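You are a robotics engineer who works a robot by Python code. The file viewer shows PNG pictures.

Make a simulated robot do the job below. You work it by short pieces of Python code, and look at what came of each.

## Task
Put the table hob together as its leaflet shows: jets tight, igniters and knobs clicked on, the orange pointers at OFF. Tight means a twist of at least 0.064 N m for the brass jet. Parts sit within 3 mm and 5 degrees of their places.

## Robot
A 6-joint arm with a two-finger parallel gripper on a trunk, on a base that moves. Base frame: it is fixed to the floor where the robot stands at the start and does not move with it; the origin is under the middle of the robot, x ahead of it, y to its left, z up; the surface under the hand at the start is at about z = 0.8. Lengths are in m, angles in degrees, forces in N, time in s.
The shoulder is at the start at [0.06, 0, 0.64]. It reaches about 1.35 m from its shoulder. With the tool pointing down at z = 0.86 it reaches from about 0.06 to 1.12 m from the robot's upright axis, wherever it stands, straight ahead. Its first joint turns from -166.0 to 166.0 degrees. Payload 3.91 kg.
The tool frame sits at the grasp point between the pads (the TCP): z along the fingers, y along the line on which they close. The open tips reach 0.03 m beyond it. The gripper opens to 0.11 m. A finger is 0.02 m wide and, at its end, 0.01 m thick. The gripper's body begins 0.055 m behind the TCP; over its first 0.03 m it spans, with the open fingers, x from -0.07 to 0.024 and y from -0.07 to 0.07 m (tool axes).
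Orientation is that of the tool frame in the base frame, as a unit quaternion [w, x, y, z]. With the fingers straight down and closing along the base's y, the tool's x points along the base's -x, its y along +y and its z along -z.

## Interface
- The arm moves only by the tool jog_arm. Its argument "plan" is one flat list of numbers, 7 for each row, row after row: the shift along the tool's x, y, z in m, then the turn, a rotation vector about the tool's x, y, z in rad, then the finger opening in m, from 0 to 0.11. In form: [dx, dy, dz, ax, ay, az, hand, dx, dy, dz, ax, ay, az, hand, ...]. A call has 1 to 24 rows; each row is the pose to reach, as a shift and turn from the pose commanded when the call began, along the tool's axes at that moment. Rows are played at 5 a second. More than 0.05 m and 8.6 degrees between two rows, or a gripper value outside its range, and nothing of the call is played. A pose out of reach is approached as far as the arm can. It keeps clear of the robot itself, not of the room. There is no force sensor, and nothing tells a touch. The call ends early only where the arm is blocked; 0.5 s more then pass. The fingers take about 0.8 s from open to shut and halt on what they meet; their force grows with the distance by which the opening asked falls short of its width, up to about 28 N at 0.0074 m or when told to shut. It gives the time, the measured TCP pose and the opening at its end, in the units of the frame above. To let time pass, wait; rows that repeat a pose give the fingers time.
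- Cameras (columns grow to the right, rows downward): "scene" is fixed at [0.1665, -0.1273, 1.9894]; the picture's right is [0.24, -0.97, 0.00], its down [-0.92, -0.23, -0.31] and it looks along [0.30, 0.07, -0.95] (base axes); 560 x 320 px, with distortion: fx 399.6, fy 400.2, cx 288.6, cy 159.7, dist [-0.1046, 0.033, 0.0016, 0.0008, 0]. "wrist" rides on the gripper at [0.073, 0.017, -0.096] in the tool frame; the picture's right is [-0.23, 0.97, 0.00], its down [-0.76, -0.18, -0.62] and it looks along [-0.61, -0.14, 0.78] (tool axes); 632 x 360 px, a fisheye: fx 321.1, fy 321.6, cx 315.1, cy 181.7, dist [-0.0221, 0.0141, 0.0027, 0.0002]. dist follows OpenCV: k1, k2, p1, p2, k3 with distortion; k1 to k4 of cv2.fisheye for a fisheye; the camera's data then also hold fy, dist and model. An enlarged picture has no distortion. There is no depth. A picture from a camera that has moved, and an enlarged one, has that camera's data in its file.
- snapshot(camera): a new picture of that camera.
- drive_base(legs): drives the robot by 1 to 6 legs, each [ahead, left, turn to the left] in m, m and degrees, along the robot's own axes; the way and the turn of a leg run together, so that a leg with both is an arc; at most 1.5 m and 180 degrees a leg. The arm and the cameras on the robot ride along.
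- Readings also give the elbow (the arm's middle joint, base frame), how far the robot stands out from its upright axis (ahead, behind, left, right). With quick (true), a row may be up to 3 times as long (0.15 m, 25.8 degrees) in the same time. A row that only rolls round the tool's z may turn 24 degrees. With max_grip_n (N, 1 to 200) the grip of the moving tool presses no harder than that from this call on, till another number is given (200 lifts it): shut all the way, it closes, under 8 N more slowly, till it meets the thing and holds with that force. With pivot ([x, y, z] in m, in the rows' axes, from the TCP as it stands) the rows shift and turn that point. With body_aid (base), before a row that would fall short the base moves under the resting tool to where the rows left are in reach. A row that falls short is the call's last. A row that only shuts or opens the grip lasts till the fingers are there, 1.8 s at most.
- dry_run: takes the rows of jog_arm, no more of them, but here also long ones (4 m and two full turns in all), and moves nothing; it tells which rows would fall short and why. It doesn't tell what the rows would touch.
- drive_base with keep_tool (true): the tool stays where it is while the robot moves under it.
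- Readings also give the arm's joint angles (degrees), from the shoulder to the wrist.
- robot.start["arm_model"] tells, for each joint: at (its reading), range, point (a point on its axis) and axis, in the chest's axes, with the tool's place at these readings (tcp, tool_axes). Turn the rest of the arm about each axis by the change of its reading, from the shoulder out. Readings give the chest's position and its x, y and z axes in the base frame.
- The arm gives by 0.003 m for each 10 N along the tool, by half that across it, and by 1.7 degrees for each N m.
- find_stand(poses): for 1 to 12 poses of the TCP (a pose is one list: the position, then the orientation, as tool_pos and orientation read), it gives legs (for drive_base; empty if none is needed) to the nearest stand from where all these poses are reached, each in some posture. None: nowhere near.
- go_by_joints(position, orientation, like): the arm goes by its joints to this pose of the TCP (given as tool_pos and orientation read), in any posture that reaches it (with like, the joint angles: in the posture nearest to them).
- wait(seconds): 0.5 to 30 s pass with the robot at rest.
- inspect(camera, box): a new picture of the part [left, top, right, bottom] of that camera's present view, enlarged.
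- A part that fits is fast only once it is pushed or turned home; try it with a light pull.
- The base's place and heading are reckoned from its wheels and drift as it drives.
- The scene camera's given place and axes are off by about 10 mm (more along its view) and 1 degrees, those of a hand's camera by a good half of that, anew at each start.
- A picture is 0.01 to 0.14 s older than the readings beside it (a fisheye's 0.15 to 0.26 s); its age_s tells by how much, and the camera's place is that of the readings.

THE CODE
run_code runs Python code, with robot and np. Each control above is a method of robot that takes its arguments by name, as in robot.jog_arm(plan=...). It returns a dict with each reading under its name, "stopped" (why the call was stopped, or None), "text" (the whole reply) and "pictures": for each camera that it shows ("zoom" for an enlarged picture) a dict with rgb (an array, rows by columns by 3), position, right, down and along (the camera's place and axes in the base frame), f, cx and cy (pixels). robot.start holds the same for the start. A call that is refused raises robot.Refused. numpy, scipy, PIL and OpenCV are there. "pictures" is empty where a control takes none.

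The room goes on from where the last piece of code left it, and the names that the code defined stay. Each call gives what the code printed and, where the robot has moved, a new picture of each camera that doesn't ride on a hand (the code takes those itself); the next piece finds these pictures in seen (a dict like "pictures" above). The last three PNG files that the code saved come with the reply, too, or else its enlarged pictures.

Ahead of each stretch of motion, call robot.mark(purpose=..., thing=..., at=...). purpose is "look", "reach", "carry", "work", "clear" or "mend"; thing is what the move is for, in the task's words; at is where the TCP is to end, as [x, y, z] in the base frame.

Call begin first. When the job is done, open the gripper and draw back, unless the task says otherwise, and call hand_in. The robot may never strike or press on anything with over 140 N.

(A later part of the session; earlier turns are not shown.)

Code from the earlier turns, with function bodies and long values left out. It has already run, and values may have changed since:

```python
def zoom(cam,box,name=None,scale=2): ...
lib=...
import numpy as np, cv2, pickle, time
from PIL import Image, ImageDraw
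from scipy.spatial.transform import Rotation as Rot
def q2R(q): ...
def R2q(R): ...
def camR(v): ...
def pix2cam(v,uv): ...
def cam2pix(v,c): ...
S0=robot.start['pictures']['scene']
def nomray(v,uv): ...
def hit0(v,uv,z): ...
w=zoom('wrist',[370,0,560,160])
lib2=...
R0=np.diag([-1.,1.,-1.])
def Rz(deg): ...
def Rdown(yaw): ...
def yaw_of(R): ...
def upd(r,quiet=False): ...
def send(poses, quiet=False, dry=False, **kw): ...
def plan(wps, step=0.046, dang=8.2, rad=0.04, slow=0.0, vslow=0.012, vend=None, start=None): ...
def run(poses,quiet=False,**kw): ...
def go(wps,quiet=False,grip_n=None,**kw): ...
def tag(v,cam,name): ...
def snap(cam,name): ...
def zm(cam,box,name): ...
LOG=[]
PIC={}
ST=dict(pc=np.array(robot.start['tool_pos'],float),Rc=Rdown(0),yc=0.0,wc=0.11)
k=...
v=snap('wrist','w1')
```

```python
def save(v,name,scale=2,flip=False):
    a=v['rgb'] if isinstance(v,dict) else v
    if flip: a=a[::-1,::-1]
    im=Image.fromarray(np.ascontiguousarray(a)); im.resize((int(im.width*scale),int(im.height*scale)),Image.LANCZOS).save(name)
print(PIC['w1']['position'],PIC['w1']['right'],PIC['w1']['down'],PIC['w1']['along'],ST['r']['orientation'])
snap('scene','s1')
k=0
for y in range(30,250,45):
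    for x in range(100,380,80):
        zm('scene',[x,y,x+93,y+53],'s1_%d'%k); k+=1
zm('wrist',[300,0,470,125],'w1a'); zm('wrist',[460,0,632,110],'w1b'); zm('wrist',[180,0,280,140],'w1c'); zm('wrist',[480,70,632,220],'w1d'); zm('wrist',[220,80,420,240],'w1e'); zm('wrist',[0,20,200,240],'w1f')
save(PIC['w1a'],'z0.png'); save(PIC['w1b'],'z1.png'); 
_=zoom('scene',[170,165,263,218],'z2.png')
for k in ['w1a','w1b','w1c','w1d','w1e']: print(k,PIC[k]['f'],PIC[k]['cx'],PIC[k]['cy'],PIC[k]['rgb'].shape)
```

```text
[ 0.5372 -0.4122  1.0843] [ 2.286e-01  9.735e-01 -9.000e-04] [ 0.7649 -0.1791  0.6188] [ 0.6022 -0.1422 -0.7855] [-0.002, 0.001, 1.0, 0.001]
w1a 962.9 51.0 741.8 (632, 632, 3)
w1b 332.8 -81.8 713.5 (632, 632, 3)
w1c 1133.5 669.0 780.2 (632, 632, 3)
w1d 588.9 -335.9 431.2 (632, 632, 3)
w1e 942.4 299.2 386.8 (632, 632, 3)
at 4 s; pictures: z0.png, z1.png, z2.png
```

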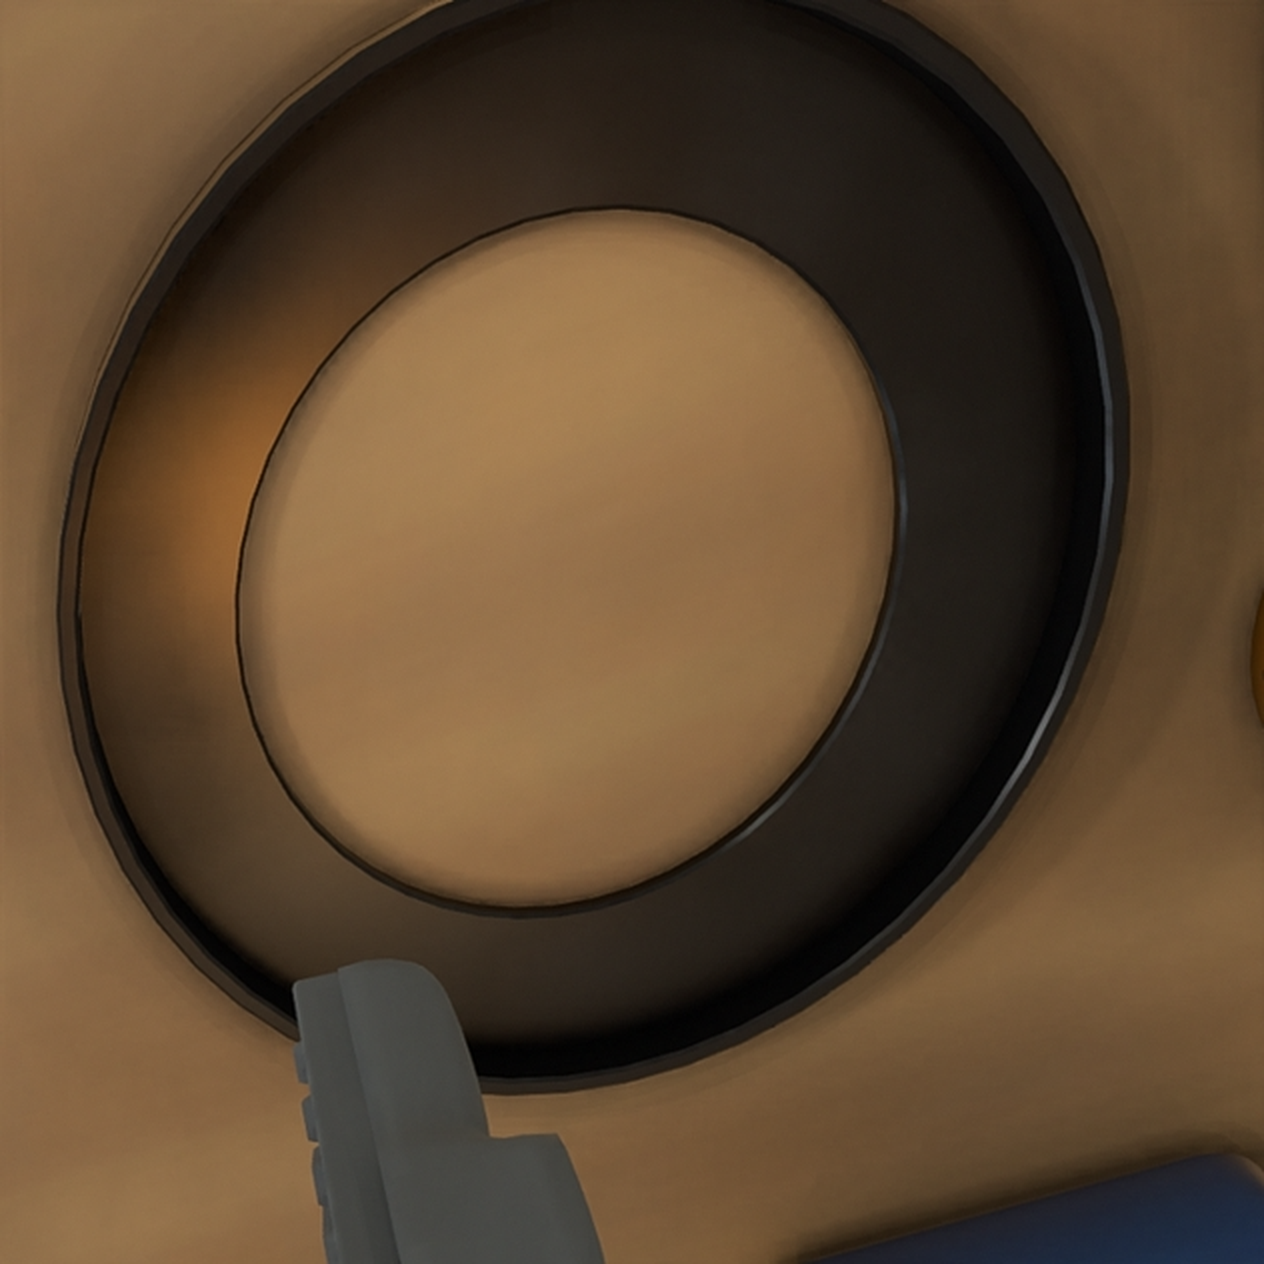

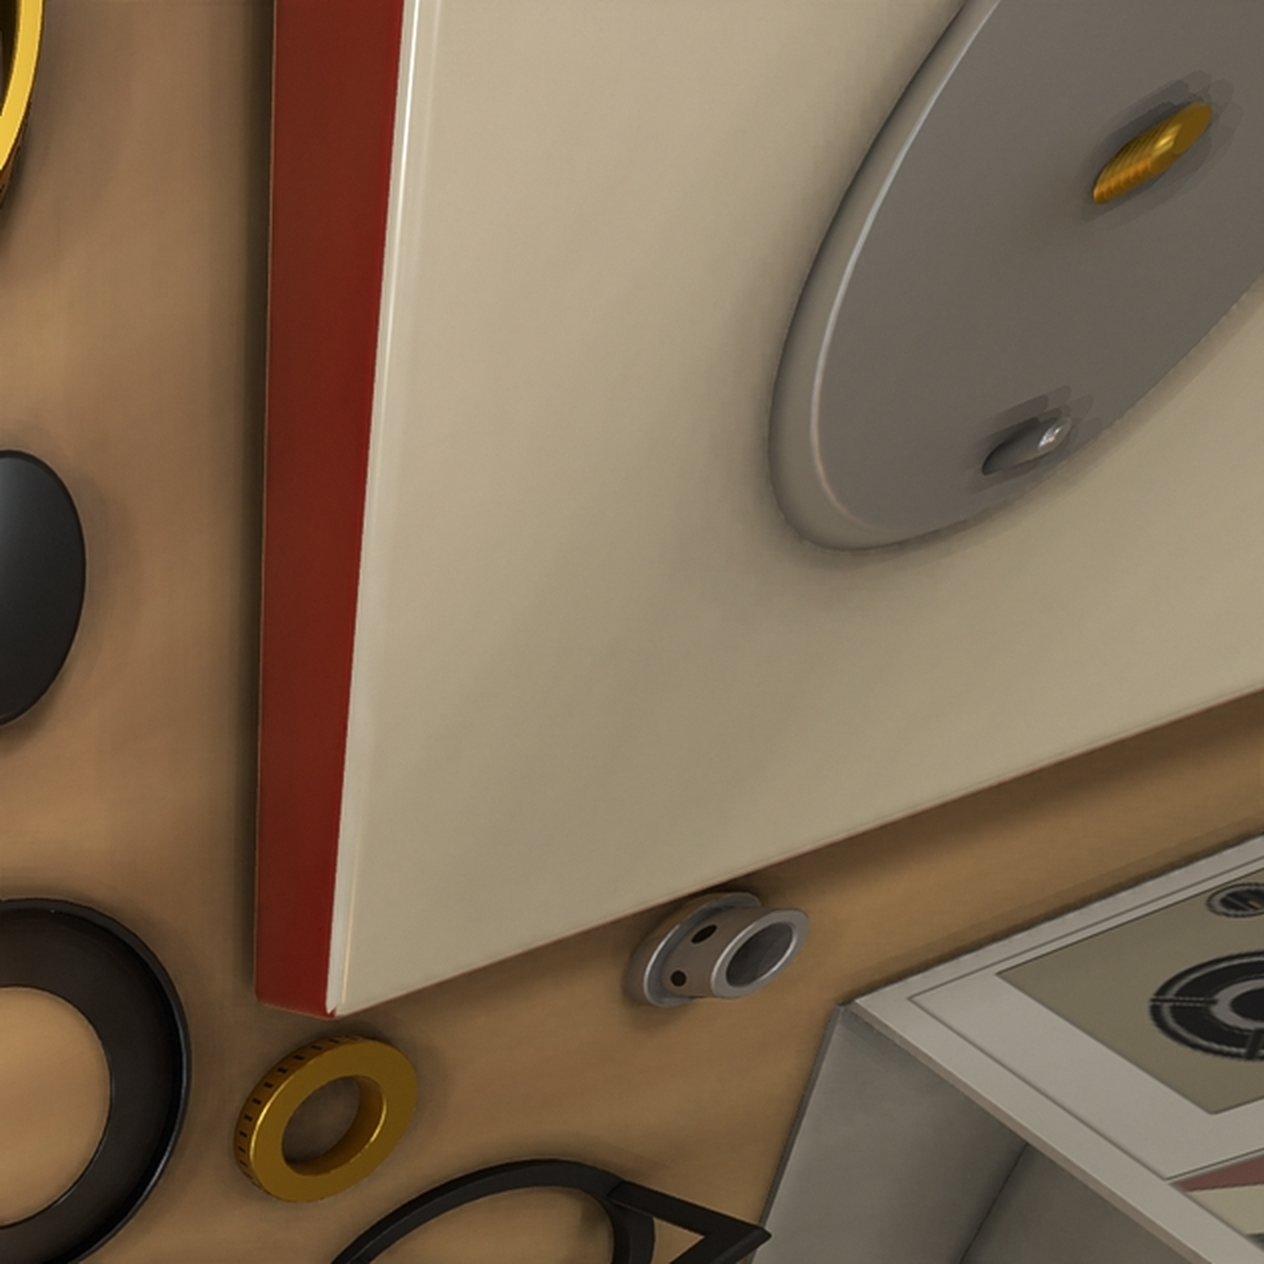

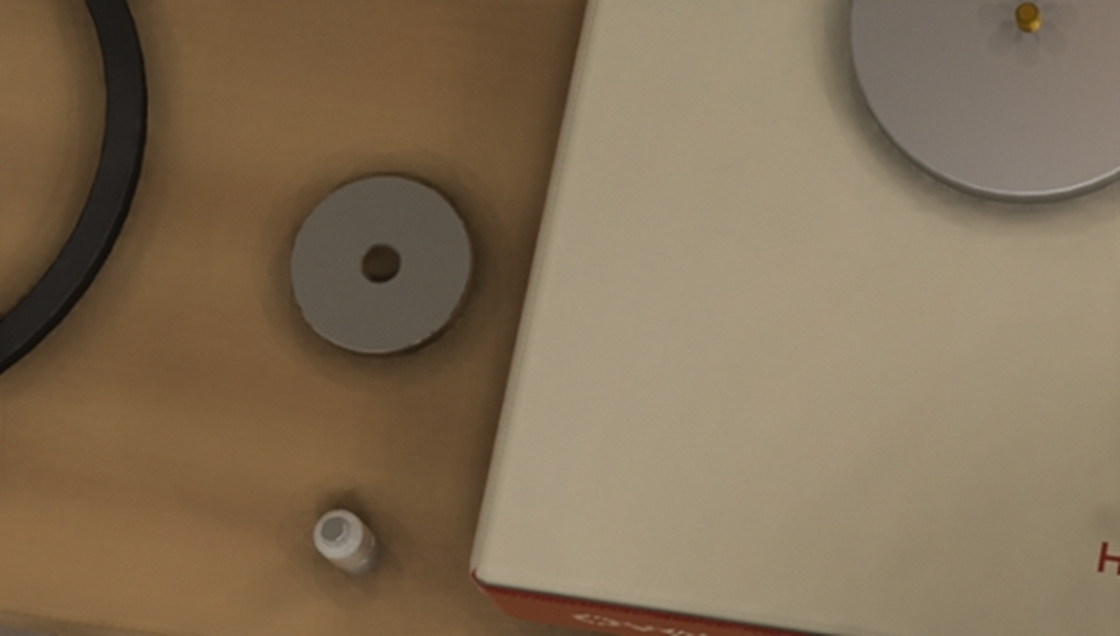

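```python
lib3 = r'''
from scipy.ndimage import map_coordinates, gaussian_filter
def rv2R(r):
    th=np.sqrt(r[0]*r[0]+r[1]*r[1]+r[2]*r[2]); K=np.array([[0,-r[2],r[1]],[r[2],0,-r[0]],[-r[1],r[0],0]])
    if th<1e-9: return np.eye(3)+K
    return np.eye(3)+np.sin(th)/th*K+(1-np.cos(th))/th**2*K@K
def var(n,val,sig=None,force=False):
    if n not in X or force:
        X[n]=float(val)
        if sig is not None: PRI[n]=(float(val),sig)
    return n
SIG_T=0.0007; SIG_R=np.radians(0.13)
def camvars(v):
    if v['cam']=='scene': return ['sc%d'%i for i in range(6)]
    s=v['stop']
    for i in range(6): var('st%d_%d'%(s,i),0,SIG_R if i<3 else SIG_T)
    return ['wc%d'%i for i in range(6)]+['st%d_%d'%(s,i) for i in range(6)]
def toolpose(v,x=None):
    # corrected tool pose of a wrist picture
    x=x or X; s=v['stop']; camvars(v)
    if 'Rt' not in v:
        v['Rt']=camR(v)@MR.T; v['pt']=0.5*(np.array(v['position'])-v['Rt']@MP+v['p'])
    e=[x['st%d_%d'%(s,i)] for i in range(6)]
    return v['pt']+np.array(e[3:]), rv2R(e[:3])@v['Rt']
def mount(x=None):
    x=x or X; e=[x['wc%d'%i] for i in range(6)]
    return MP+np.array(e[3:]), rv2R(e[:3])@MR
def campose(v,x=None,frame='w'):
    x=x or X
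    if v['cam']=='scene':
        if 'R0' not in v: v['R0']=camR(v)
        e=[x['sc%d'%i] for i in range(6)]
        return np.array(v['position'])+np.array(e[3:]), rv2R(e[:3])@v['R0']
    mp,mR=mount(x)
    if frame=='t': return mp,mR
    p,R=toolpose(v,x); return p+R@mp, R@mR
def proj(v,P,frame='w'):
    o,R=campose(v,frame=frame); return cam2pix(v,(np.atleast_2d(P)-o)@R)
def ray(v,uv,frame='w'):
    o,R=campose(v,frame=frame); return o,pix2cam(v,uv)@R.T
def hit(v,uv,z,frame='w'):
    o,d=ray(v,uv,frame); return o+d*((z-o[2])/d[:,2:3])
def val(a,x): 
    if isinstance(a,str): return x[a]
    if isinstance(a,tuple): return sum(val(b,x) for b in a)
    return a
def names(g):
    out=[]
    for a in g:
        if isinstance(a,str): out.append(a)
        elif isinstance(a,tuple): out+=names(a)
    return out
def resid(ob,x):
    v=ob['v']; o,R=campose(v,x,ob.get('frame','w')); g=[val(a,x) for a in ob['g']]; d=ob['d']@R.T
    if ob['k']=='pt':
        c=(np.array(g)-o)@R; c=c/np.linalg.norm(c); dd=ob['d'][0]
        return (c-dd)/ob['sig']
    if ob['k']=='circ':
        t=(g[2]-o[2])/d[:,2]; P=o+d*t[:,None]; q=P[:,:2]-np.array(g[:2]); rr=np.linalg.norm(q,axis=1); n=q/rr[:,None]
        tg=np.stack([-n[:,1],n[:,0],0*rr],1); m=np.cross(tg,d); m/=np.linalg.norm(m,axis=1)[:,None]
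        return (rr-g[3])*np.abs(m[:,0]*n[:,0]+m[:,1]*n[:,1])/np.abs(t)/ob['sig']
    if ob['k']=='cyl':   # silhouette of an upright cylinder
        h=np.linalg.norm(d[:,:2],axis=1); q=np.array(g[:2])-o[:2]
        dist=np.abs(d[:,0]*q[1]-d[:,1]*q[0])/h; t=np.linalg.norm(q)/h
        return (dist-g[2])/t/ob['sig']
def obvars(ob):
    cv=camvars(ob['v']) if ob.get('frame','w')=='w' else ['wc%d'%i for i in range(6)]
    return list(dict.fromkeys(cv+names(ob['g'])))
def solve(keys=None,free=None,it=6,show=False):
    obs={k:o for k,o in OBS.items() if keys is None or k in keys}
    vs=list(dict.fromkeys(n for o in obs.values() for n in obvars(o)))
    if free is not None: vs=[n for n in vs if free(n)]
    ix={n:i for i,n in enumerate(vs)}; N=len(vs)
    for k in range(it):
        H=np.zeros((N,N)); b=np.zeros(N)
        for o in obs.values():
            ns=[n for n in obvars(o) if n in ix]
            if not ns: continue
            r=resid(o,X); J=np.zeros((len(r),len(ns)))
            for j,n in enumerate(ns):
                X[n]+=1e-6; J[:,j]=(resid(o,X)-r)/1e-6; X[n]-=1e-6
            if o['k']=='pt': w=np.ones(3)/(1+(r@r)/9*(k>1))
            else: w=1/(1+(r/1.5)**2*(k>0 or o.get('rob',0)))*min(1,o.get('neff',8)/len(r))
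            I=[ix[n] for n in ns]; H[np.ix_(I,I)]+=J.T@(J*w[:,None]); b[I]-=J.T@(w*r)
        for n,i in ix.items():
            m,s=PRI.get(n,(X[n],0.05)); H[i,i]+=1/s**2; b[i]-=(X[n]-m)/s**2
        dx=np.linalg.solve(H,b)
        for n,i in ix.items(): X[n]+=dx[i]
        if np.abs(dx).max()<1e-5 and k>2: break
    sd=np.sqrt(np.diag(np.linalg.inv(H)))
    for n,i in ix.items(): SD[n]=sd[i]
    if show:
        print(' | '.join('%s %.1f'%(k,np.linalg.norm(resid(o,X)) if o['k']=='pt' else np.median(np.abs(resid(o,X)))) for k,o in obs.items()))
def pxang(v,uv):
    uv=np.atleast_2d(uv)[:1].astype(float); a=pix2cam(v,uv); return 0.5*(np.linalg.norm(pix2cam(v,uv+[1,0])-a)+np.linalg.norm(pix2cam(v,uv+[0,1])-a))
def addpt(name,pic,uv,sig=1.0,g=None,z0=0.8,frame='w'):
    v=PIC[pic]; camvars(v)
    if g is None:
        P=hit(v,uv,z0,frame)[0]; g=[var(name+'.'+a,P[i]) for i,a in enumerate('xyz')]
    OBS[name+'@'+pic]=dict(k='pt',v=v,g=g,d=pix2cam(v,uv),sig=sig*pxang(v,uv),frame=frame)
def show(*pre):
    for p in pre:
        print(p,' '.join('%s=%.4f(%.1f)'%(n[len(p):],X[n],SD.get(n,0)*1e3) for n in X if n.startswith(p)))
def P3(n): return np.array([X[n+'.x'],X[n+'.y'],X[n+'.z']])
def fimg(v):
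    if 'fi' not in v: v['fi']=gaussian_filter(np.sqrt(v['rgb'].astype(np.float32))*16,(0.8,0.8,0))
    return v['fi']
def edges(v,uv,nrm,rng,pol=0,thr=3.0):
    s=np.arange(-rng-1,rng+1.01,0.25); I=fimg(v); H,W=I.shape[:2]
    pts=uv[:,None,:]+nrm[:,None,:]*s[None,:,None]; tg=np.stack([-nrm[:,1],nrm[:,0]],1)
    pr=0
    for k in (-1,0,1):
        pp=pts+k*tg[:,None,:]
        pr=pr+np.stack([map_coordinates(I[...,c],[pp[...,1],pp[...,0]],order=1,mode='nearest') for c in range(3)],-1)/3
    G=(pr[:,4:]-pr[:,:-4]); ss=s[2:-2]; g=np.linalg.norm(G,axis=2)
    if pol: g=g*(np.sign(G.sum(2))==pol)
    i=np.argmax(g*(1-0.3*(ss/rng)**2),1); ok=(g[np.arange(len(i)),i]>thr)&(i>0)&(i<len(ss)-1)
    off=np.zeros(len(i))
    for k in np.where(ok)[0]:
        a,b=max(i[k]-4,0),min(i[k]+5,len(ss)); w=np.maximum(g[k,a:b]-0.6*g[k,i[k]],0); off[k]=(w*ss[a:b]).sum()/w.sum()
    e=uv+nrm*off[:,None]; ok&=(uv[:,0]>3)&(uv[:,0]<W-4)&(uv[:,1]>3)&(uv[:,1]<H-4)
    return e,ok
def circpts(g,a): return np.stack([g[0]+g[3]*np.cos(a),g[1]+g[3]*np.sin(a),g[2]+0*a],1)
def addcirc(key,pic,g,rng=4,pol=0,arc=None,sig=0.6,frame='w',n=90,mask=None,thr=3.0,neff=8):
    # arc: (centre, half) in degrees; centre may be 'far' or 'near' as seen from the camera
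    v=PIC[pic]; camvars(v); gv=[val(a,X) for a in g]; a=np.linspace(0,2*np.pi,n,endpoint=False)
    if arc is not None:
        o,_=campose(v,frame=frame); c=arc[0]
        if isinstance(c,str): c=np.degrees(np.arctan2(gv[1]-o[1],gv[0]-o[0]))+(180 if c=='near' else 0)
        a=np.radians(c+np.linspace(-arc[1],arc[1],n))
    uv=proj(v,circpts(gv,a),frame); t=proj(v,circpts(gv,a+1e-3),frame)-uv; t/=np.linalg.norm(t,axis=1)[:,None]
    nr=np.stack([t[:,1],-t[:,0]],1); g2=list(gv); g2[3]+=1e-4
    nr*=np.sign(((proj(v,circpts(g2,a),frame)-uv)*nr).sum(1))[:,None]
    e,ok=edges(v,uv,nr,rng,pol,thr)
    if mask is not None: ok&=mask(e)
    if ok.sum()<5: OBS.pop(key+'@'+pic,None); return None
    e=e[ok]; OBS[key+'@'+pic]=dict(k='circ',v=v,g=g,d=pix2cam(v,e),sig=sig*pxang(v,e.mean(0)),frame=frame,e=e,rob=1,neff=neff)
    return key+'@'+pic
def overlay(pic,name=None,scale=2,circles=(),pts=(),frame='w',crop=None,obs=True,gain=1.0):
    v=PIC[pic]; a=np.clip(255*(v['rgb']/255.)**(1/gain),0,255).astype(np.uint8); im=Image.fromarray(a); im=im.resize((im.width*scale,im.height*scale),Image.BICUBIC); d=ImageDraw.Draw(im)
    f=lambda u:(np.array(u)+0.5)*scale-0.5
    def circ(g,fr,col):
        for u in f(proj(v,circpts(g,np.linspace(0,2*np.pi,72,endpoint=False)),fr)): d.rectangle([u[0]-.5,u[1]-.5,u[0]+.5,u[1]+.5],fill=col)
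    def cross(u,col):
        d.line([u[0]-6,u[1],u[0]+6,u[1]],fill=col); d.line([u[0],u[1]-6,u[0],u[1]+6],fill=col)
    if obs:
      for k,o in OBS.items():
        if o['v'] is not v: continue
        if o['k']=='pt': cross(f(proj(v,[val(a,X) for a in o['g']],o['frame'])[0]),(0,255,0))
        else:
            for u in f(o['e']): d.point(tuple(u),fill=(255,0,0))
            if o['k']=='circ': circ([val(a,X) for a in o['g']],o['frame'],(0,255,0))
    for g in circles: circ([val(a,X) for a in g],frame,(0,255,255))
    for p in pts: cross(f(proj(v,p,frame)[0]),(0,255,255))
    if crop: im=im.crop(crop)
    if name: im.save(name)
    return im
def rect(pic,c,z,half,res=None,frame='w',size=600):
    # top view: up is +x, left is +y
    v=PIC[pic]; s=np.linspace(half,-half,size); xx,yy=np.meshgrid(c[0]+s,c[1]+s,indexing='ij')
    uv=proj(v,np.stack([xx.ravel(),yy.ravel(),np.full(xx.size,z)],1),frame).reshape(size,size,2).astype(np.float32)
    return cv2.remap(v['rgb'],uv[...,0],uv[...,1],cv2.INTER_CUBIC)
def look(cam,name,P,rad,frame='w'):
    b=PIC['w0' if cam=='wrist' else 's0']; v=dict(b)
    if cam=='wrist':
        key='full%d'%len(LOG)
        if key not in PIC: snap('wrist',key)
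        v=PIC[key]
    P=np.array(P,float); uv=proj(v,P+rad*np.array([[1,0,0],[-1,0,0],[0,1,0],[0,-1,0],[0,0,1],[0,0,-1],[.7,.7,0],[-.7,.7,0],[.7,-.7,0],[-.7,-.7,0]]),frame)
    H,W=v['rgb'].shape[:2]; lo=np.maximum(uv.min(0),0); hi=np.minimum(uv.max(0),[W,H])
    if (hi-lo).min()<4: return None
    return zm(cam,[lo[0],lo[1],hi[0],hi[1]],name)
def tile(ims,name,cols=2):
    ims=[i if isinstance(i,Image.Image) else Image.fromarray(i) for i in ims]; w=max(i.width for i in ims); h=max(i.height for i in ims); rows=(len(ims)+cols-1)//cols
    o=Image.new('RGB',(w*min(cols,len(ims)),h*rows))
    for k,i in enumerate(ims): o.paste(i,((k%cols)*w,(k//cols)*h))
    o.save(name)
'''
open('lib3.py','w').write(lib3); exec(lib3)
X={};PRI={};OBS={};SD={}
MP=np.array([0.073,0.0175,-0.096])
MR=Rot.from_matrix([PIC[k]['R'].T@camR(PIC[k]) for k in ['w0','w1']]).mean().as_matrix()
print(MR.T.round(4), [np.degrees(Rot.from_matrix(PIC[k]['R'].T@camR(PIC[k])@MR.T).as_rotvec()).round(3) for k in ['w0','w1']])
for i in range(6):
    var('wc%d'%i,0,np.radians(0.6) if i<3 else 0.005); var('sc%d'%i,0,np.radians(1) if i<3 else 0.012)
zm('scene',[310,120,410,177],'sa'); zm('scene',[375,135,475,192],'sb'); zm('scene',[365,185,465,242],'sc')
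h=lambda u,v:((u+.5)/2-.5,(v+.5)/2-.5)
for n,d in dict(studS={'w0a':(551,489),'w1b':(1190,125),'sa':(232,635)},pinS={'w0a':(661,628),'w1b':(1055,435),'sa':(245,526)},hobBR={'w0a':(636,951),'w1b':(338,1014),'sa':(656,386)},
   slA={'w0a':(1115,878),'w1b':(760,953),'sa':(131,217)},crL={'w0a':(894,1012),'w1b':(333,1119),'sa':(550,240)},ptr1={'w0a':(171,1020),'sb':(693,496)},ptr2={'w0a':(331,1192),'sb':(804,262)}).items():
    for k,uv in d.items(): addpt(n,k,h(*uv),sig=1.5)
addpt('ptr1','w1',(631-h(809,622)[0],359-h(809,622)[1]),sig=0.7)
solve(show=True); show('wc','sc','studS','pinS','hobBR','slA','crL','ptr')
tile([PIC[k]['rgb'] for k in ['w0b','w0d','w0e','w1c']],'t.png'); save(PIC['w1e'],'z0.png')
```

```text
[[-0.2274  0.9738  0.001 ]
 [-0.7624 -0.1774 -0.6223]
 [-0.6058 -0.1423  0.7828]] [array([-0.05 , -0.017,  0.043]), array([ 0.05 ,  0.017, -0.043])]
studS@w0a 0.6 | studS@w1b 0.6 | studS@sa 0.7 | pinS@w0a 0.2 | pinS@w1b 0.5 | pinS@sa 0.6 | hobBR@w0a 0.5 | hobBR@w1b 1.1 | hobBR@sa 1.0 | slA@w0a 0.7 | slA@w1b 0.4 | slA@sa 0.5 | crL@w0a 0.4 | crL@w1b 1.2 | crL@sa 0.7 | ptr1@w0a 0.4 | ptr1@sb 0.1 | ptr2@w0a 0.0 | ptr2@sb 0.0 | ptr1@w1 0.2
wc 0=0.0048(4.3) 1=-0.0019(8.8) 2=0.0082(3.2) 3=0.0008(4.6) 4=-0.0005(4.6) 5=-0.0011(4.6)
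sc 0=-0.0139(6.8) 1=0.0043(8.3) 2=0.0122(4.6) 3=0.0048(8.5) 4=0.0029(8.4) 5=-0.0062(7.5)
studS .x=0.4935(5.3) .y=-0.1808(4.9) .z=0.8708(4.7)
pinS .x=0.5241(5.3) .y=-0.1777(4.9) .z=0.8718(4.7)
hobBR .x=0.5966(5.3) .y=-0.2769(4.9) .z=0.8535(4.9)
slA .x=0.6193(5.6) .y=-0.1298(5.0) .z=0.8217(4.9)
crL .x=0.6460(5.5) .y=-0.2458(5.0) .z=0.8123(5.0)
ptr 1.x=0.5822(5.3) 1.y=-0.5020(4.9) 1.z=0.8235(5.9) 2.x=0.6581(5.4) 2.y=-0.5226(5.2) 2.z=0.8243(6.1)
at 4 s; pictures: t.png, z0.png
```

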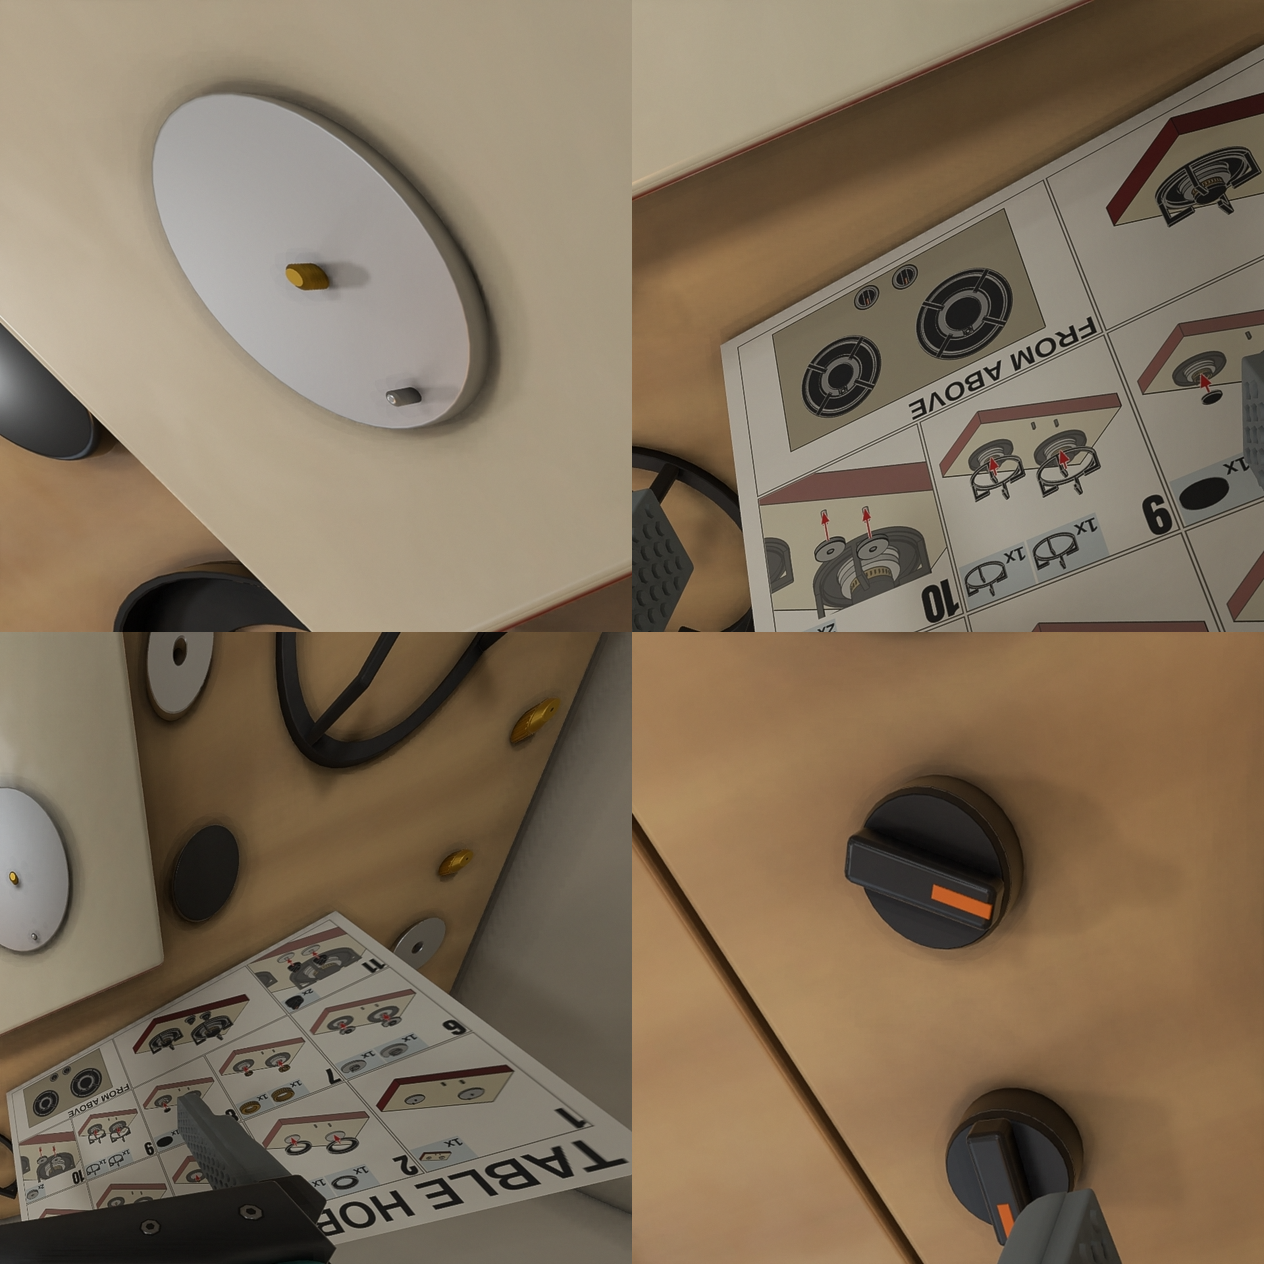

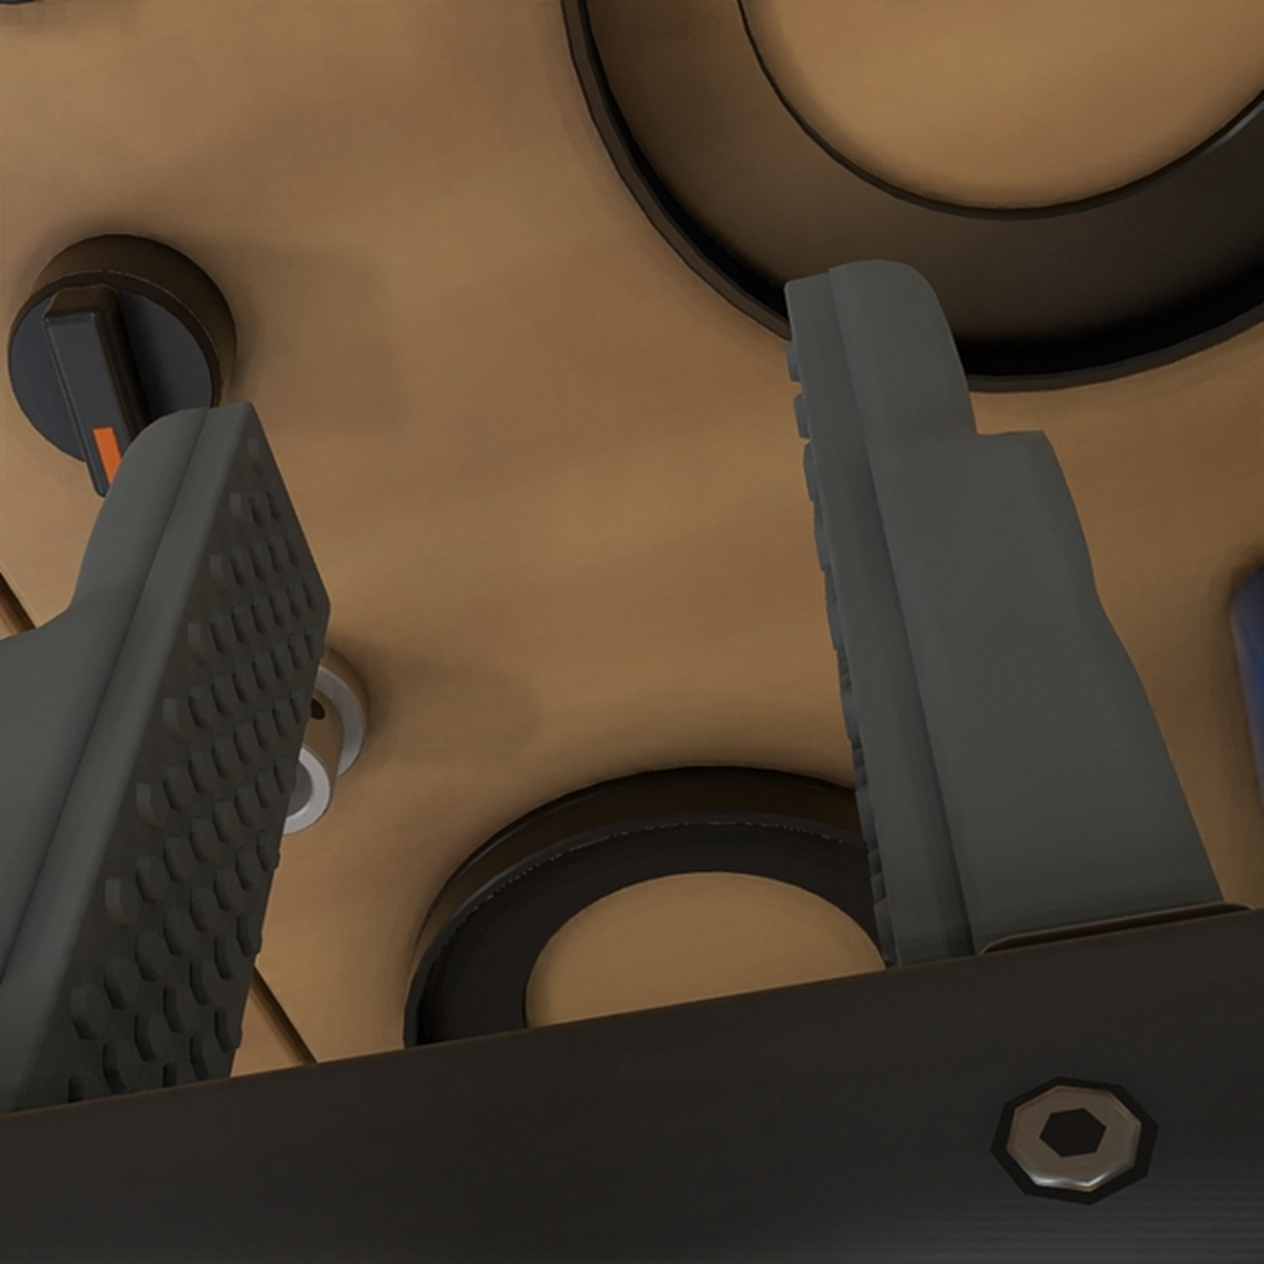

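```python
def cropv(pic,c,hw,scale=8,gain=1.0):
    v=PIC[pic]; a=v['rgb']; x0=int(c[0]-hw); y0=int(c[1]-hw)
    a=np.clip(255*(a/255.)**(1/gain),0,255).astype(np.uint8)
    im=Image.fromarray(a).crop((x0,y0,x0+2*hw,y0+2*hw)).resize((2*hw*scale,2*hw*scale),Image.BICUBIC); d=ImageDraw.Draw(im)
    st=10 if hw<60 else 20
    for x in range((x0//st+1)*st,x0+2*hw,st):
        u=(x-x0+.5)*scale; d.line([u,0,u,8],fill=(255,255,0)); d.text((u-8,9),str(x),fill=(255,255,0))
        for y in range((y0//st+1)*st,y0+2*hw,st):
            w=(y-y0+.5)*scale; d.ellipse([u-1,w-1,u+1,w+1],fill=(255,255,0))
    for y in range((y0//st+1)*st,y0+2*hw,st):
        w=(y-y0+.5)*scale; d.line([0,w,8,w],fill=(255,255,0)); d.text((9,w-5),str(y),fill=(255,255,0))
    d.text((im.width-70,im.height-14),pic,fill=(0,255,255))
    return im
tile([cropv('w1e',(125,202),25,gain=1.5),cropv('w1e',(164,303),25,gain=1.5),cropv('w1e',(393,142),25,gain=1.5),cropv('w0d',(25,495),25,gain=1.5),cropv('w0d',(55,568),25,gain=1.5),cropv('w0e',(188,465),25,gain=1.5)],'t.png',3)
tile([PIC[k]['rgb'] for k in ['s1_0','s1_1','s1_2','s1_4','s1_5','s1_6','s1_8','s1_9']],'t2.png',2)
```

```text
at 4 s; pictures: t.png, t2.png
```

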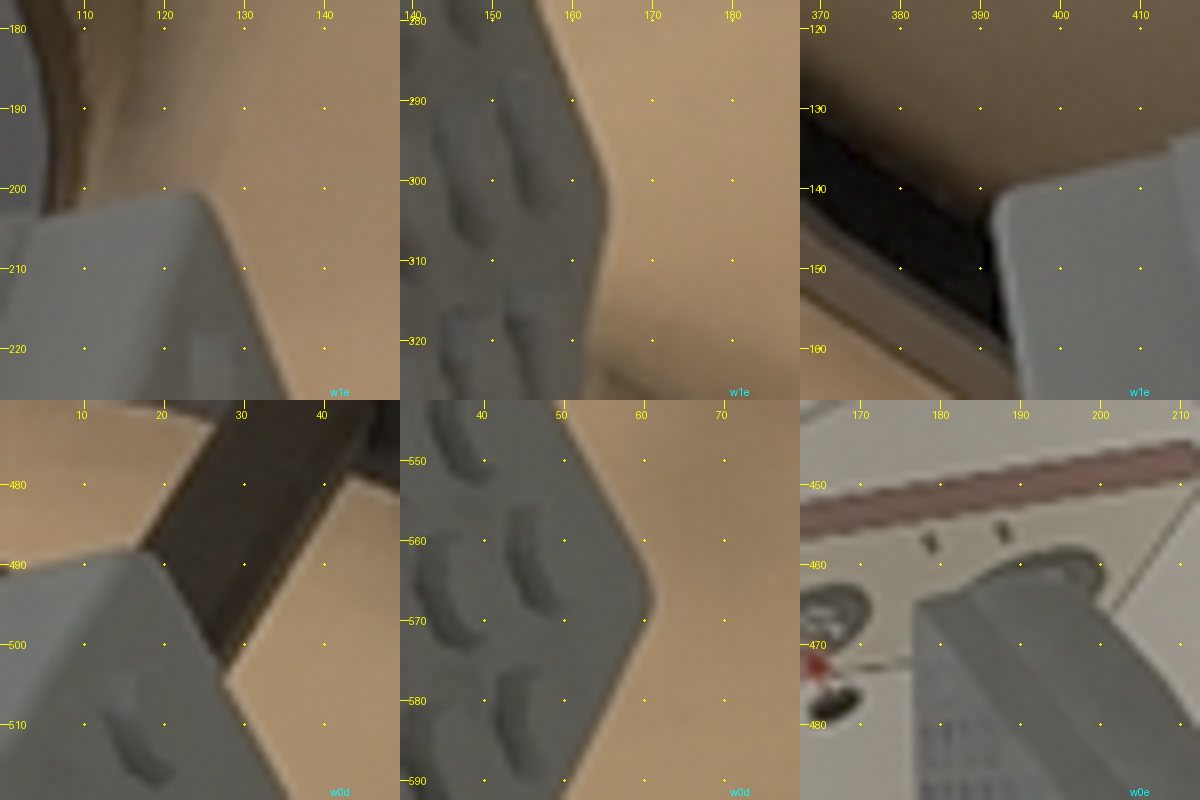

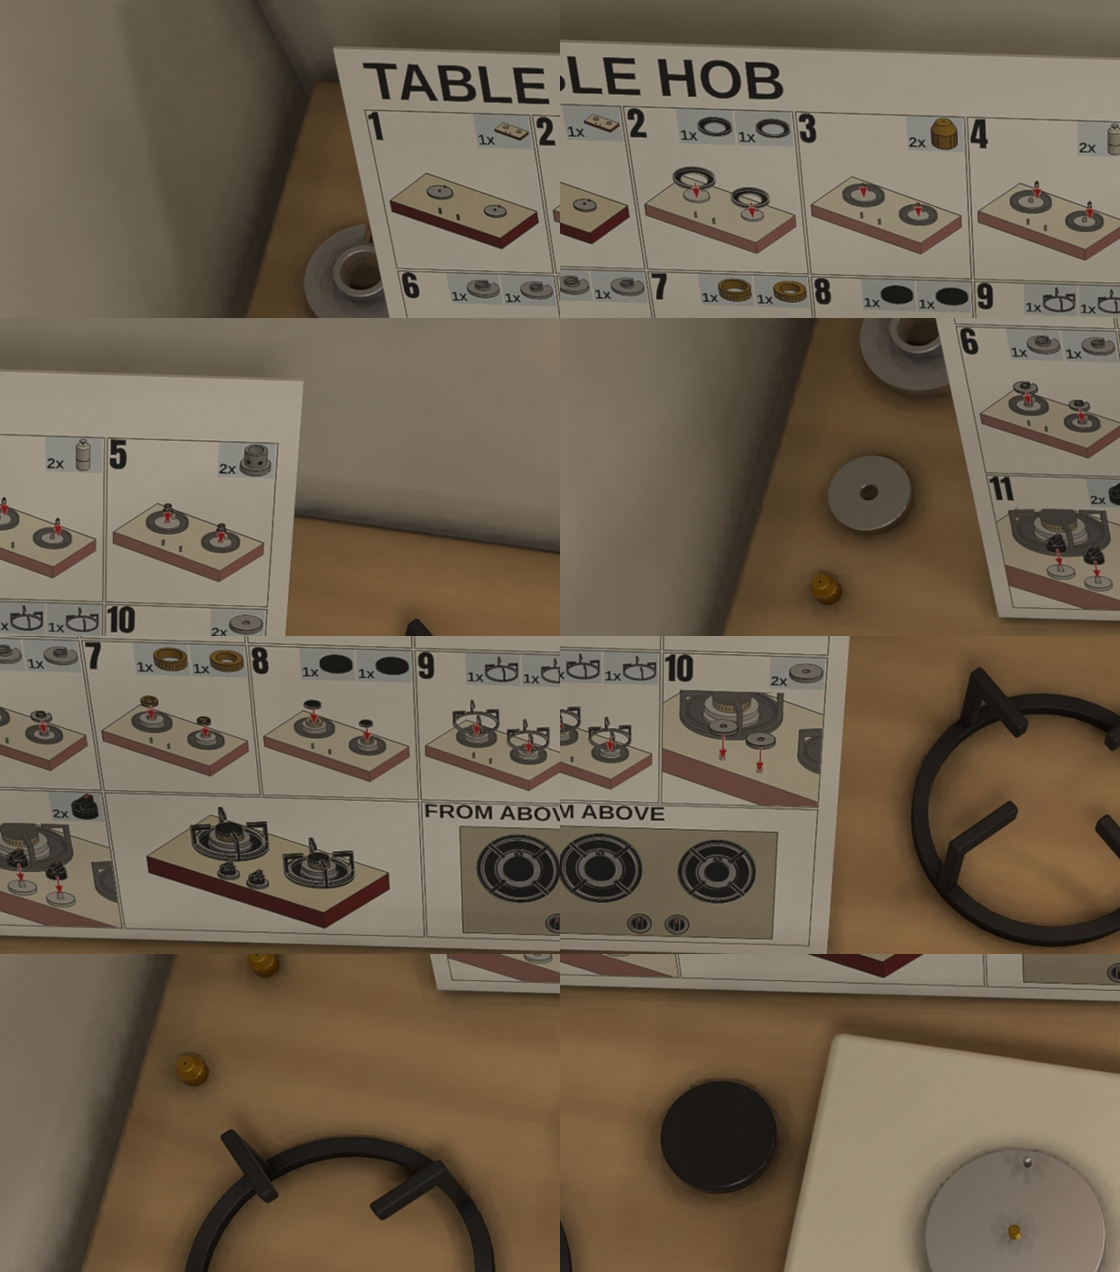

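```python
def val(a,x): 
    if isinstance(a,str): return x[a]
    if isinstance(a,tuple): return sum(val(b,x) for b in a)
    if isinstance(a,list): return a[0]*val(a[1],x)
    return a
def names(g):
    out=[]
    for a in g:
        if isinstance(a,str): out.append(a)
        elif isinstance(a,tuple): out+=names(a)
        elif isinstance(a,list): out+=names([a[1]])
    return out
var('fa',0.01,0.0015); var('fb',0.0,0.001); var('fz',0.03,0.001)
def addfin(pic,sx,sy,uv,sig=1.2):
    w=PIC[pic]['w']; addpt('fin%+d%+d'%(sx,sy),pic,uv,sig=sig,g=[[sx,'fa'],(sy*w/2,[sy,'fb']),'fz'],frame='t')
addfin('w1e',1,-1,(124.8,199.7)); addfin('w1e',-1,-1,(165.3,302),sig=2); addfin('w1e',1,1,(391.2,140.2))
addfin('w0d',1,-1,(18.4,487.6)); addfin('w0d',-1,-1,(62,567.5),sig=1.5); addfin('w0e',1,1,(176.7,464.9))
for n,d in dict(lfBR={'w0d':(89,343),'w1b':h(848,1006)},lfBL={'w0e':(335,279),'s1_8':(438,35.5)},
   lfA={'w0d':(413,180),'s1_5':(427,300)},lfB={'w0d':(373,209),'s1_5':(463,297)},lfC={'w0d':(141,329),'s1_6':(213,303),'w1b':h(999,972)},lfD={'w0d':(159,451),'s1_6':(217,196),'w1b':h(1215,1113)},
   hobBL={'w0e':(163,331),'s1_9':(275,81)},pl1={'w0e':(417,315),'s1_4':(309,174)},studL={'w0e':(13,245),'s1_9':(454,276)},pinL={'w0e':(34,305),'s1_9':(467,206)},capL={'w0e':(206,240),'s1_9':(159,180)},
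   lfTL={'s1_0':(334,48)},lfE={'w0e':(626,531),'s1_0':(366,65)}).items():
    if len(d)>1:
        for k,uv in d.items(): addpt(n,k,uv,sig=1.5,z0=0.85)
OBS.pop('lfE@w0e');OBS.pop('lfE@s1_0')
solve(show=True,it=10); show('wc','sc','f','studS','pinS','studL','pinL','hobB','slA','crL','ptr','lf','pl1','capL')
```

```text
studS@w0a 0.4 | studS@w1b 0.5 | studS@sa 0.9 | pinS@w0a 0.2 | pinS@w1b 0.4 | pinS@sa 0.5 | hobBR@w0a 0.2 | hobBR@w1b 0.8 | hobBR@sa 0.9 | slA@w0a 0.3 | slA@w1b 0.2 | slA@sa 0.5 | crL@w0a 0.5 | crL@w1b 1.7 | crL@sa 0.8 | ptr1@w0a 0.5 | ptr1@sb 0.3 | ptr2@w0a 0.1 | ptr2@sb 0.1 | ptr1@w1 0.2 | fin+1-1@w1e 0.1 | fin-1-1@w1e 0.3 | fin+1+1@w1e 0.3 | fin+1-1@w0d 0.5 | fin-1-1@w0d 0.6 | fin+1+1@w0e 0.3 | lfBR@w0d 1.0 | lfBR@w1b 1.3 | lfBL@w0e 0.1 | lfBL@s1_8 0.0 | lfA@w0d 0.2 | lfA@s1_5 0.3 | lfB@w0d 0.7 | lfB@s1_5 0.9 | lfC@w0d 1.3 | lfC@s1_6 1.1 | lfC@w1b 0.7 | lfD@w0d 0.8 | lfD@s1_6 0.3 | lfD@w1b 0.5 | hobBL@w0e 0.4 | hobBL@s1_9 0.2 | pl1@w0e 0.1 | pl1@s1_4 0.1 | studL@w0e 0.3 | studL@s1_9 0.2 | pinL@w0e 0.0 | pinL@s1_9 0.0 | capL@w0e 0.2 | capL@s1_9 0.1
wc 0=0.0077(3.1) 1=-0.0009(7.3) 2=0.0083(2.4) 3=-0.0041(1.0) 4=0.0048(0.5) 5=-0.0042(1.4)
sc 0=-0.0175(4.3) 1=-0.0011(7.3) 2=0.0119(3.3) 3=0.0053(7.7) 4=0.0104(5.9) 5=-0.0109(4.4)
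f a=0.0097(0.2) b=0.0006(0.2) z=0.0301(1.0)
studS .x=0.4981(1.3) .y=-0.1771(1.1) .z=0.8738(1.9)
pinS .x=0.5286(1.3) .y=-0.1741(1.1) .z=0.8747(1.8)
studL .x=0.4756(1.7) .y=0.0419(1.2) .z=0.8705(3.1)
pinL .x=0.5122(1.8) .y=0.0457(1.2) .z=0.8691(3.5)
hobB R.x=0.6011(1.4) R.y=-0.2729(1.1) R.z=0.8571(1.9) L.x=0.5580(2.3) L.y=0.1611(1.8) L.z=0.8483(5.6)
slA .x=0.6237(1.7) .y=-0.1263(1.2) .z=0.8244(2.0)
crL .x=0.6505(1.7) .y=-0.2421(1.2) .z=0.8157(2.2)
ptr 1.x=0.5865(1.5) 1.y=-0.4969(1.4) 1.z=0.8287(2.8) 2.x=0.6622(1.8) 2.y=-0.5174(2.0) 2.z=0.8295(3.0)
lf BR.x=0.6545(2.0) BR.y=-0.0648(1.3) BR.z=0.8034(2.1) BL.x=0.5599(2.7) BL.y=0.3480(2.9) BL.z=0.7966(5.1) A.x=0.6205(2.4) A.y=0.1020(1.2) A.z=0.8055(5.3) B.x=0.6270(2.4) B.y=0.0832(1.2) B.z=0.8069(5.1) C.x=0.6514(1.9) C.y=-0.0345(1.1) C.z=0.8132(2.1) D.x=0.6850(1.6) D.y=-0.0269(1.1) D.z=0.8733(2.0) E.x=0.9619(0.0) E.y=0.8353(0.0) E.z=0.8500(0.0)
pl1 .x=0.6121(3.0) .y=0.4433(3.6) .z=0.7989(5.3)
capL .x=0.5023(2.3) .y=0.2112(1.8) .z=0.8130(4.3)
at 4 s; pictures: none, as the robot has not moved
```

```python
def tie(a,b):
    for o in OBS.values():
        o['g']=[b if (isinstance(x,str) and x==a) else x for x in o['g']]
    X.pop(a,None)
for a,b in [('studL.z','studS.z'),('pinL.z','pinS.z'),('hobBL.z','hobBR.z'),('lfBL.z','lfBR.z'),('ptr2.z','ptr1.z')]: tie(a,b)
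solve(it=10); show('wc','sc','f','studS','pinS','studL','pinL','hobB','slA','crL','ptr','lf','pl1','capL')
c=hit(PIC['w1a'],h(572,560),0.803)[0]; print(c)
var('trL.x',c[0]);var('trL.y',c[1]);var('trL.z0',0.803);var('trL.r0',0.0415);var('trL.z1',0.815);var('trL.r1',0.068)
var('seat.z',0.864);var('seatS.r',0.035);var('seatL.r',0.041)
gTh=['trL.x','trL.y','trL.z0','trL.r0']; gTr=['trL.x','trL.y','trL.z1','trL.r1']
gSS=['studS.x','studS.y','seat.z','seatS.r']; gSL=['studL.x','studL.y','seat.z','seatL.r']
tile([overlay('w1a',scale=1,circles=[gTh,gTr]),overlay('w0a',scale=1,circles=[gTh,gTr,gSS]),overlay('sb',scale=1,circles=[gTh,gTr]),overlay('s1_9',scale=1,circles=[gSL])],'t.png')
```

```text
wc 0=0.0054(2.9) 1=-0.0001(6.9) 2=0.0079(2.4) 3=-0.0041(1.0) 4=0.0044(0.5) 5=-0.0045(1.4)
sc 0=-0.0194(4.2) 1=0.0029(7.0) 2=0.0089(3.0) 3=0.0098(7.3) 4=0.0146(5.6) 5=-0.0089(4.2)
f a=0.0097(0.2) b=0.0006(0.2) z=0.0301(1.0)
studS .x=0.4980(1.3) .y=-0.1763(1.0) .z=0.8737(1.8)
pinS .x=0.5286(1.3) .y=-0.1732(1.0) .z=0.8745(1.8)
studL .x=0.4756(1.7) .y=0.0428(1.2)
pinL .x=0.5116(1.7) .y=0.0463(1.2)
hobB R.x=0.6011(1.4) R.y=-0.2723(1.1) R.z=0.8563(1.9) L.x=0.5565(1.9) L.y=0.1601(1.4)
slA .x=0.6237(1.6) .y=-0.1256(1.1) .z=0.8243(2.0)
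crL .x=0.6505(1.7) .y=-0.2415(1.1) .z=0.8150(2.1)
ptr 1.x=0.5866(1.4) 1.y=-0.4971(1.4) 1.z=0.8268(2.6) 2.x=0.6625(1.8) 2.y=-0.5182(1.8)
lf BR.x=0.6544(1.9) BR.y=-0.0639(1.2) BR.z=0.8032(2.1) BL.x=0.5589(2.4) BL.y=0.3459(2.0) A.x=0.6201(2.4) A.y=0.1026(1.2) A.z=0.8071(5.4) B.x=0.6267(2.4) B.y=0.0839(1.1) B.z=0.8080(5.1) C.x=0.6513(1.8) C.y=-0.0338(1.1) C.z=0.8134(2.1) D.x=0.6850(1.5) D.y=-0.0263(1.0) D.z=0.8735(2.0) E.x=0.9619(0.0) E.y=0.8353(0.0) E.z=0.8500(0.0)
pl1 .x=0.6113(2.9) .y=0.4412(3.4) .z=0.8038(4.7)
capL .x=0.5022(2.2) .y=0.2113(1.8) .z=0.8162(4.1)
[ 0.61865202 -0.36302327  0.803     ]
at 4 s; pictures: t.png
```

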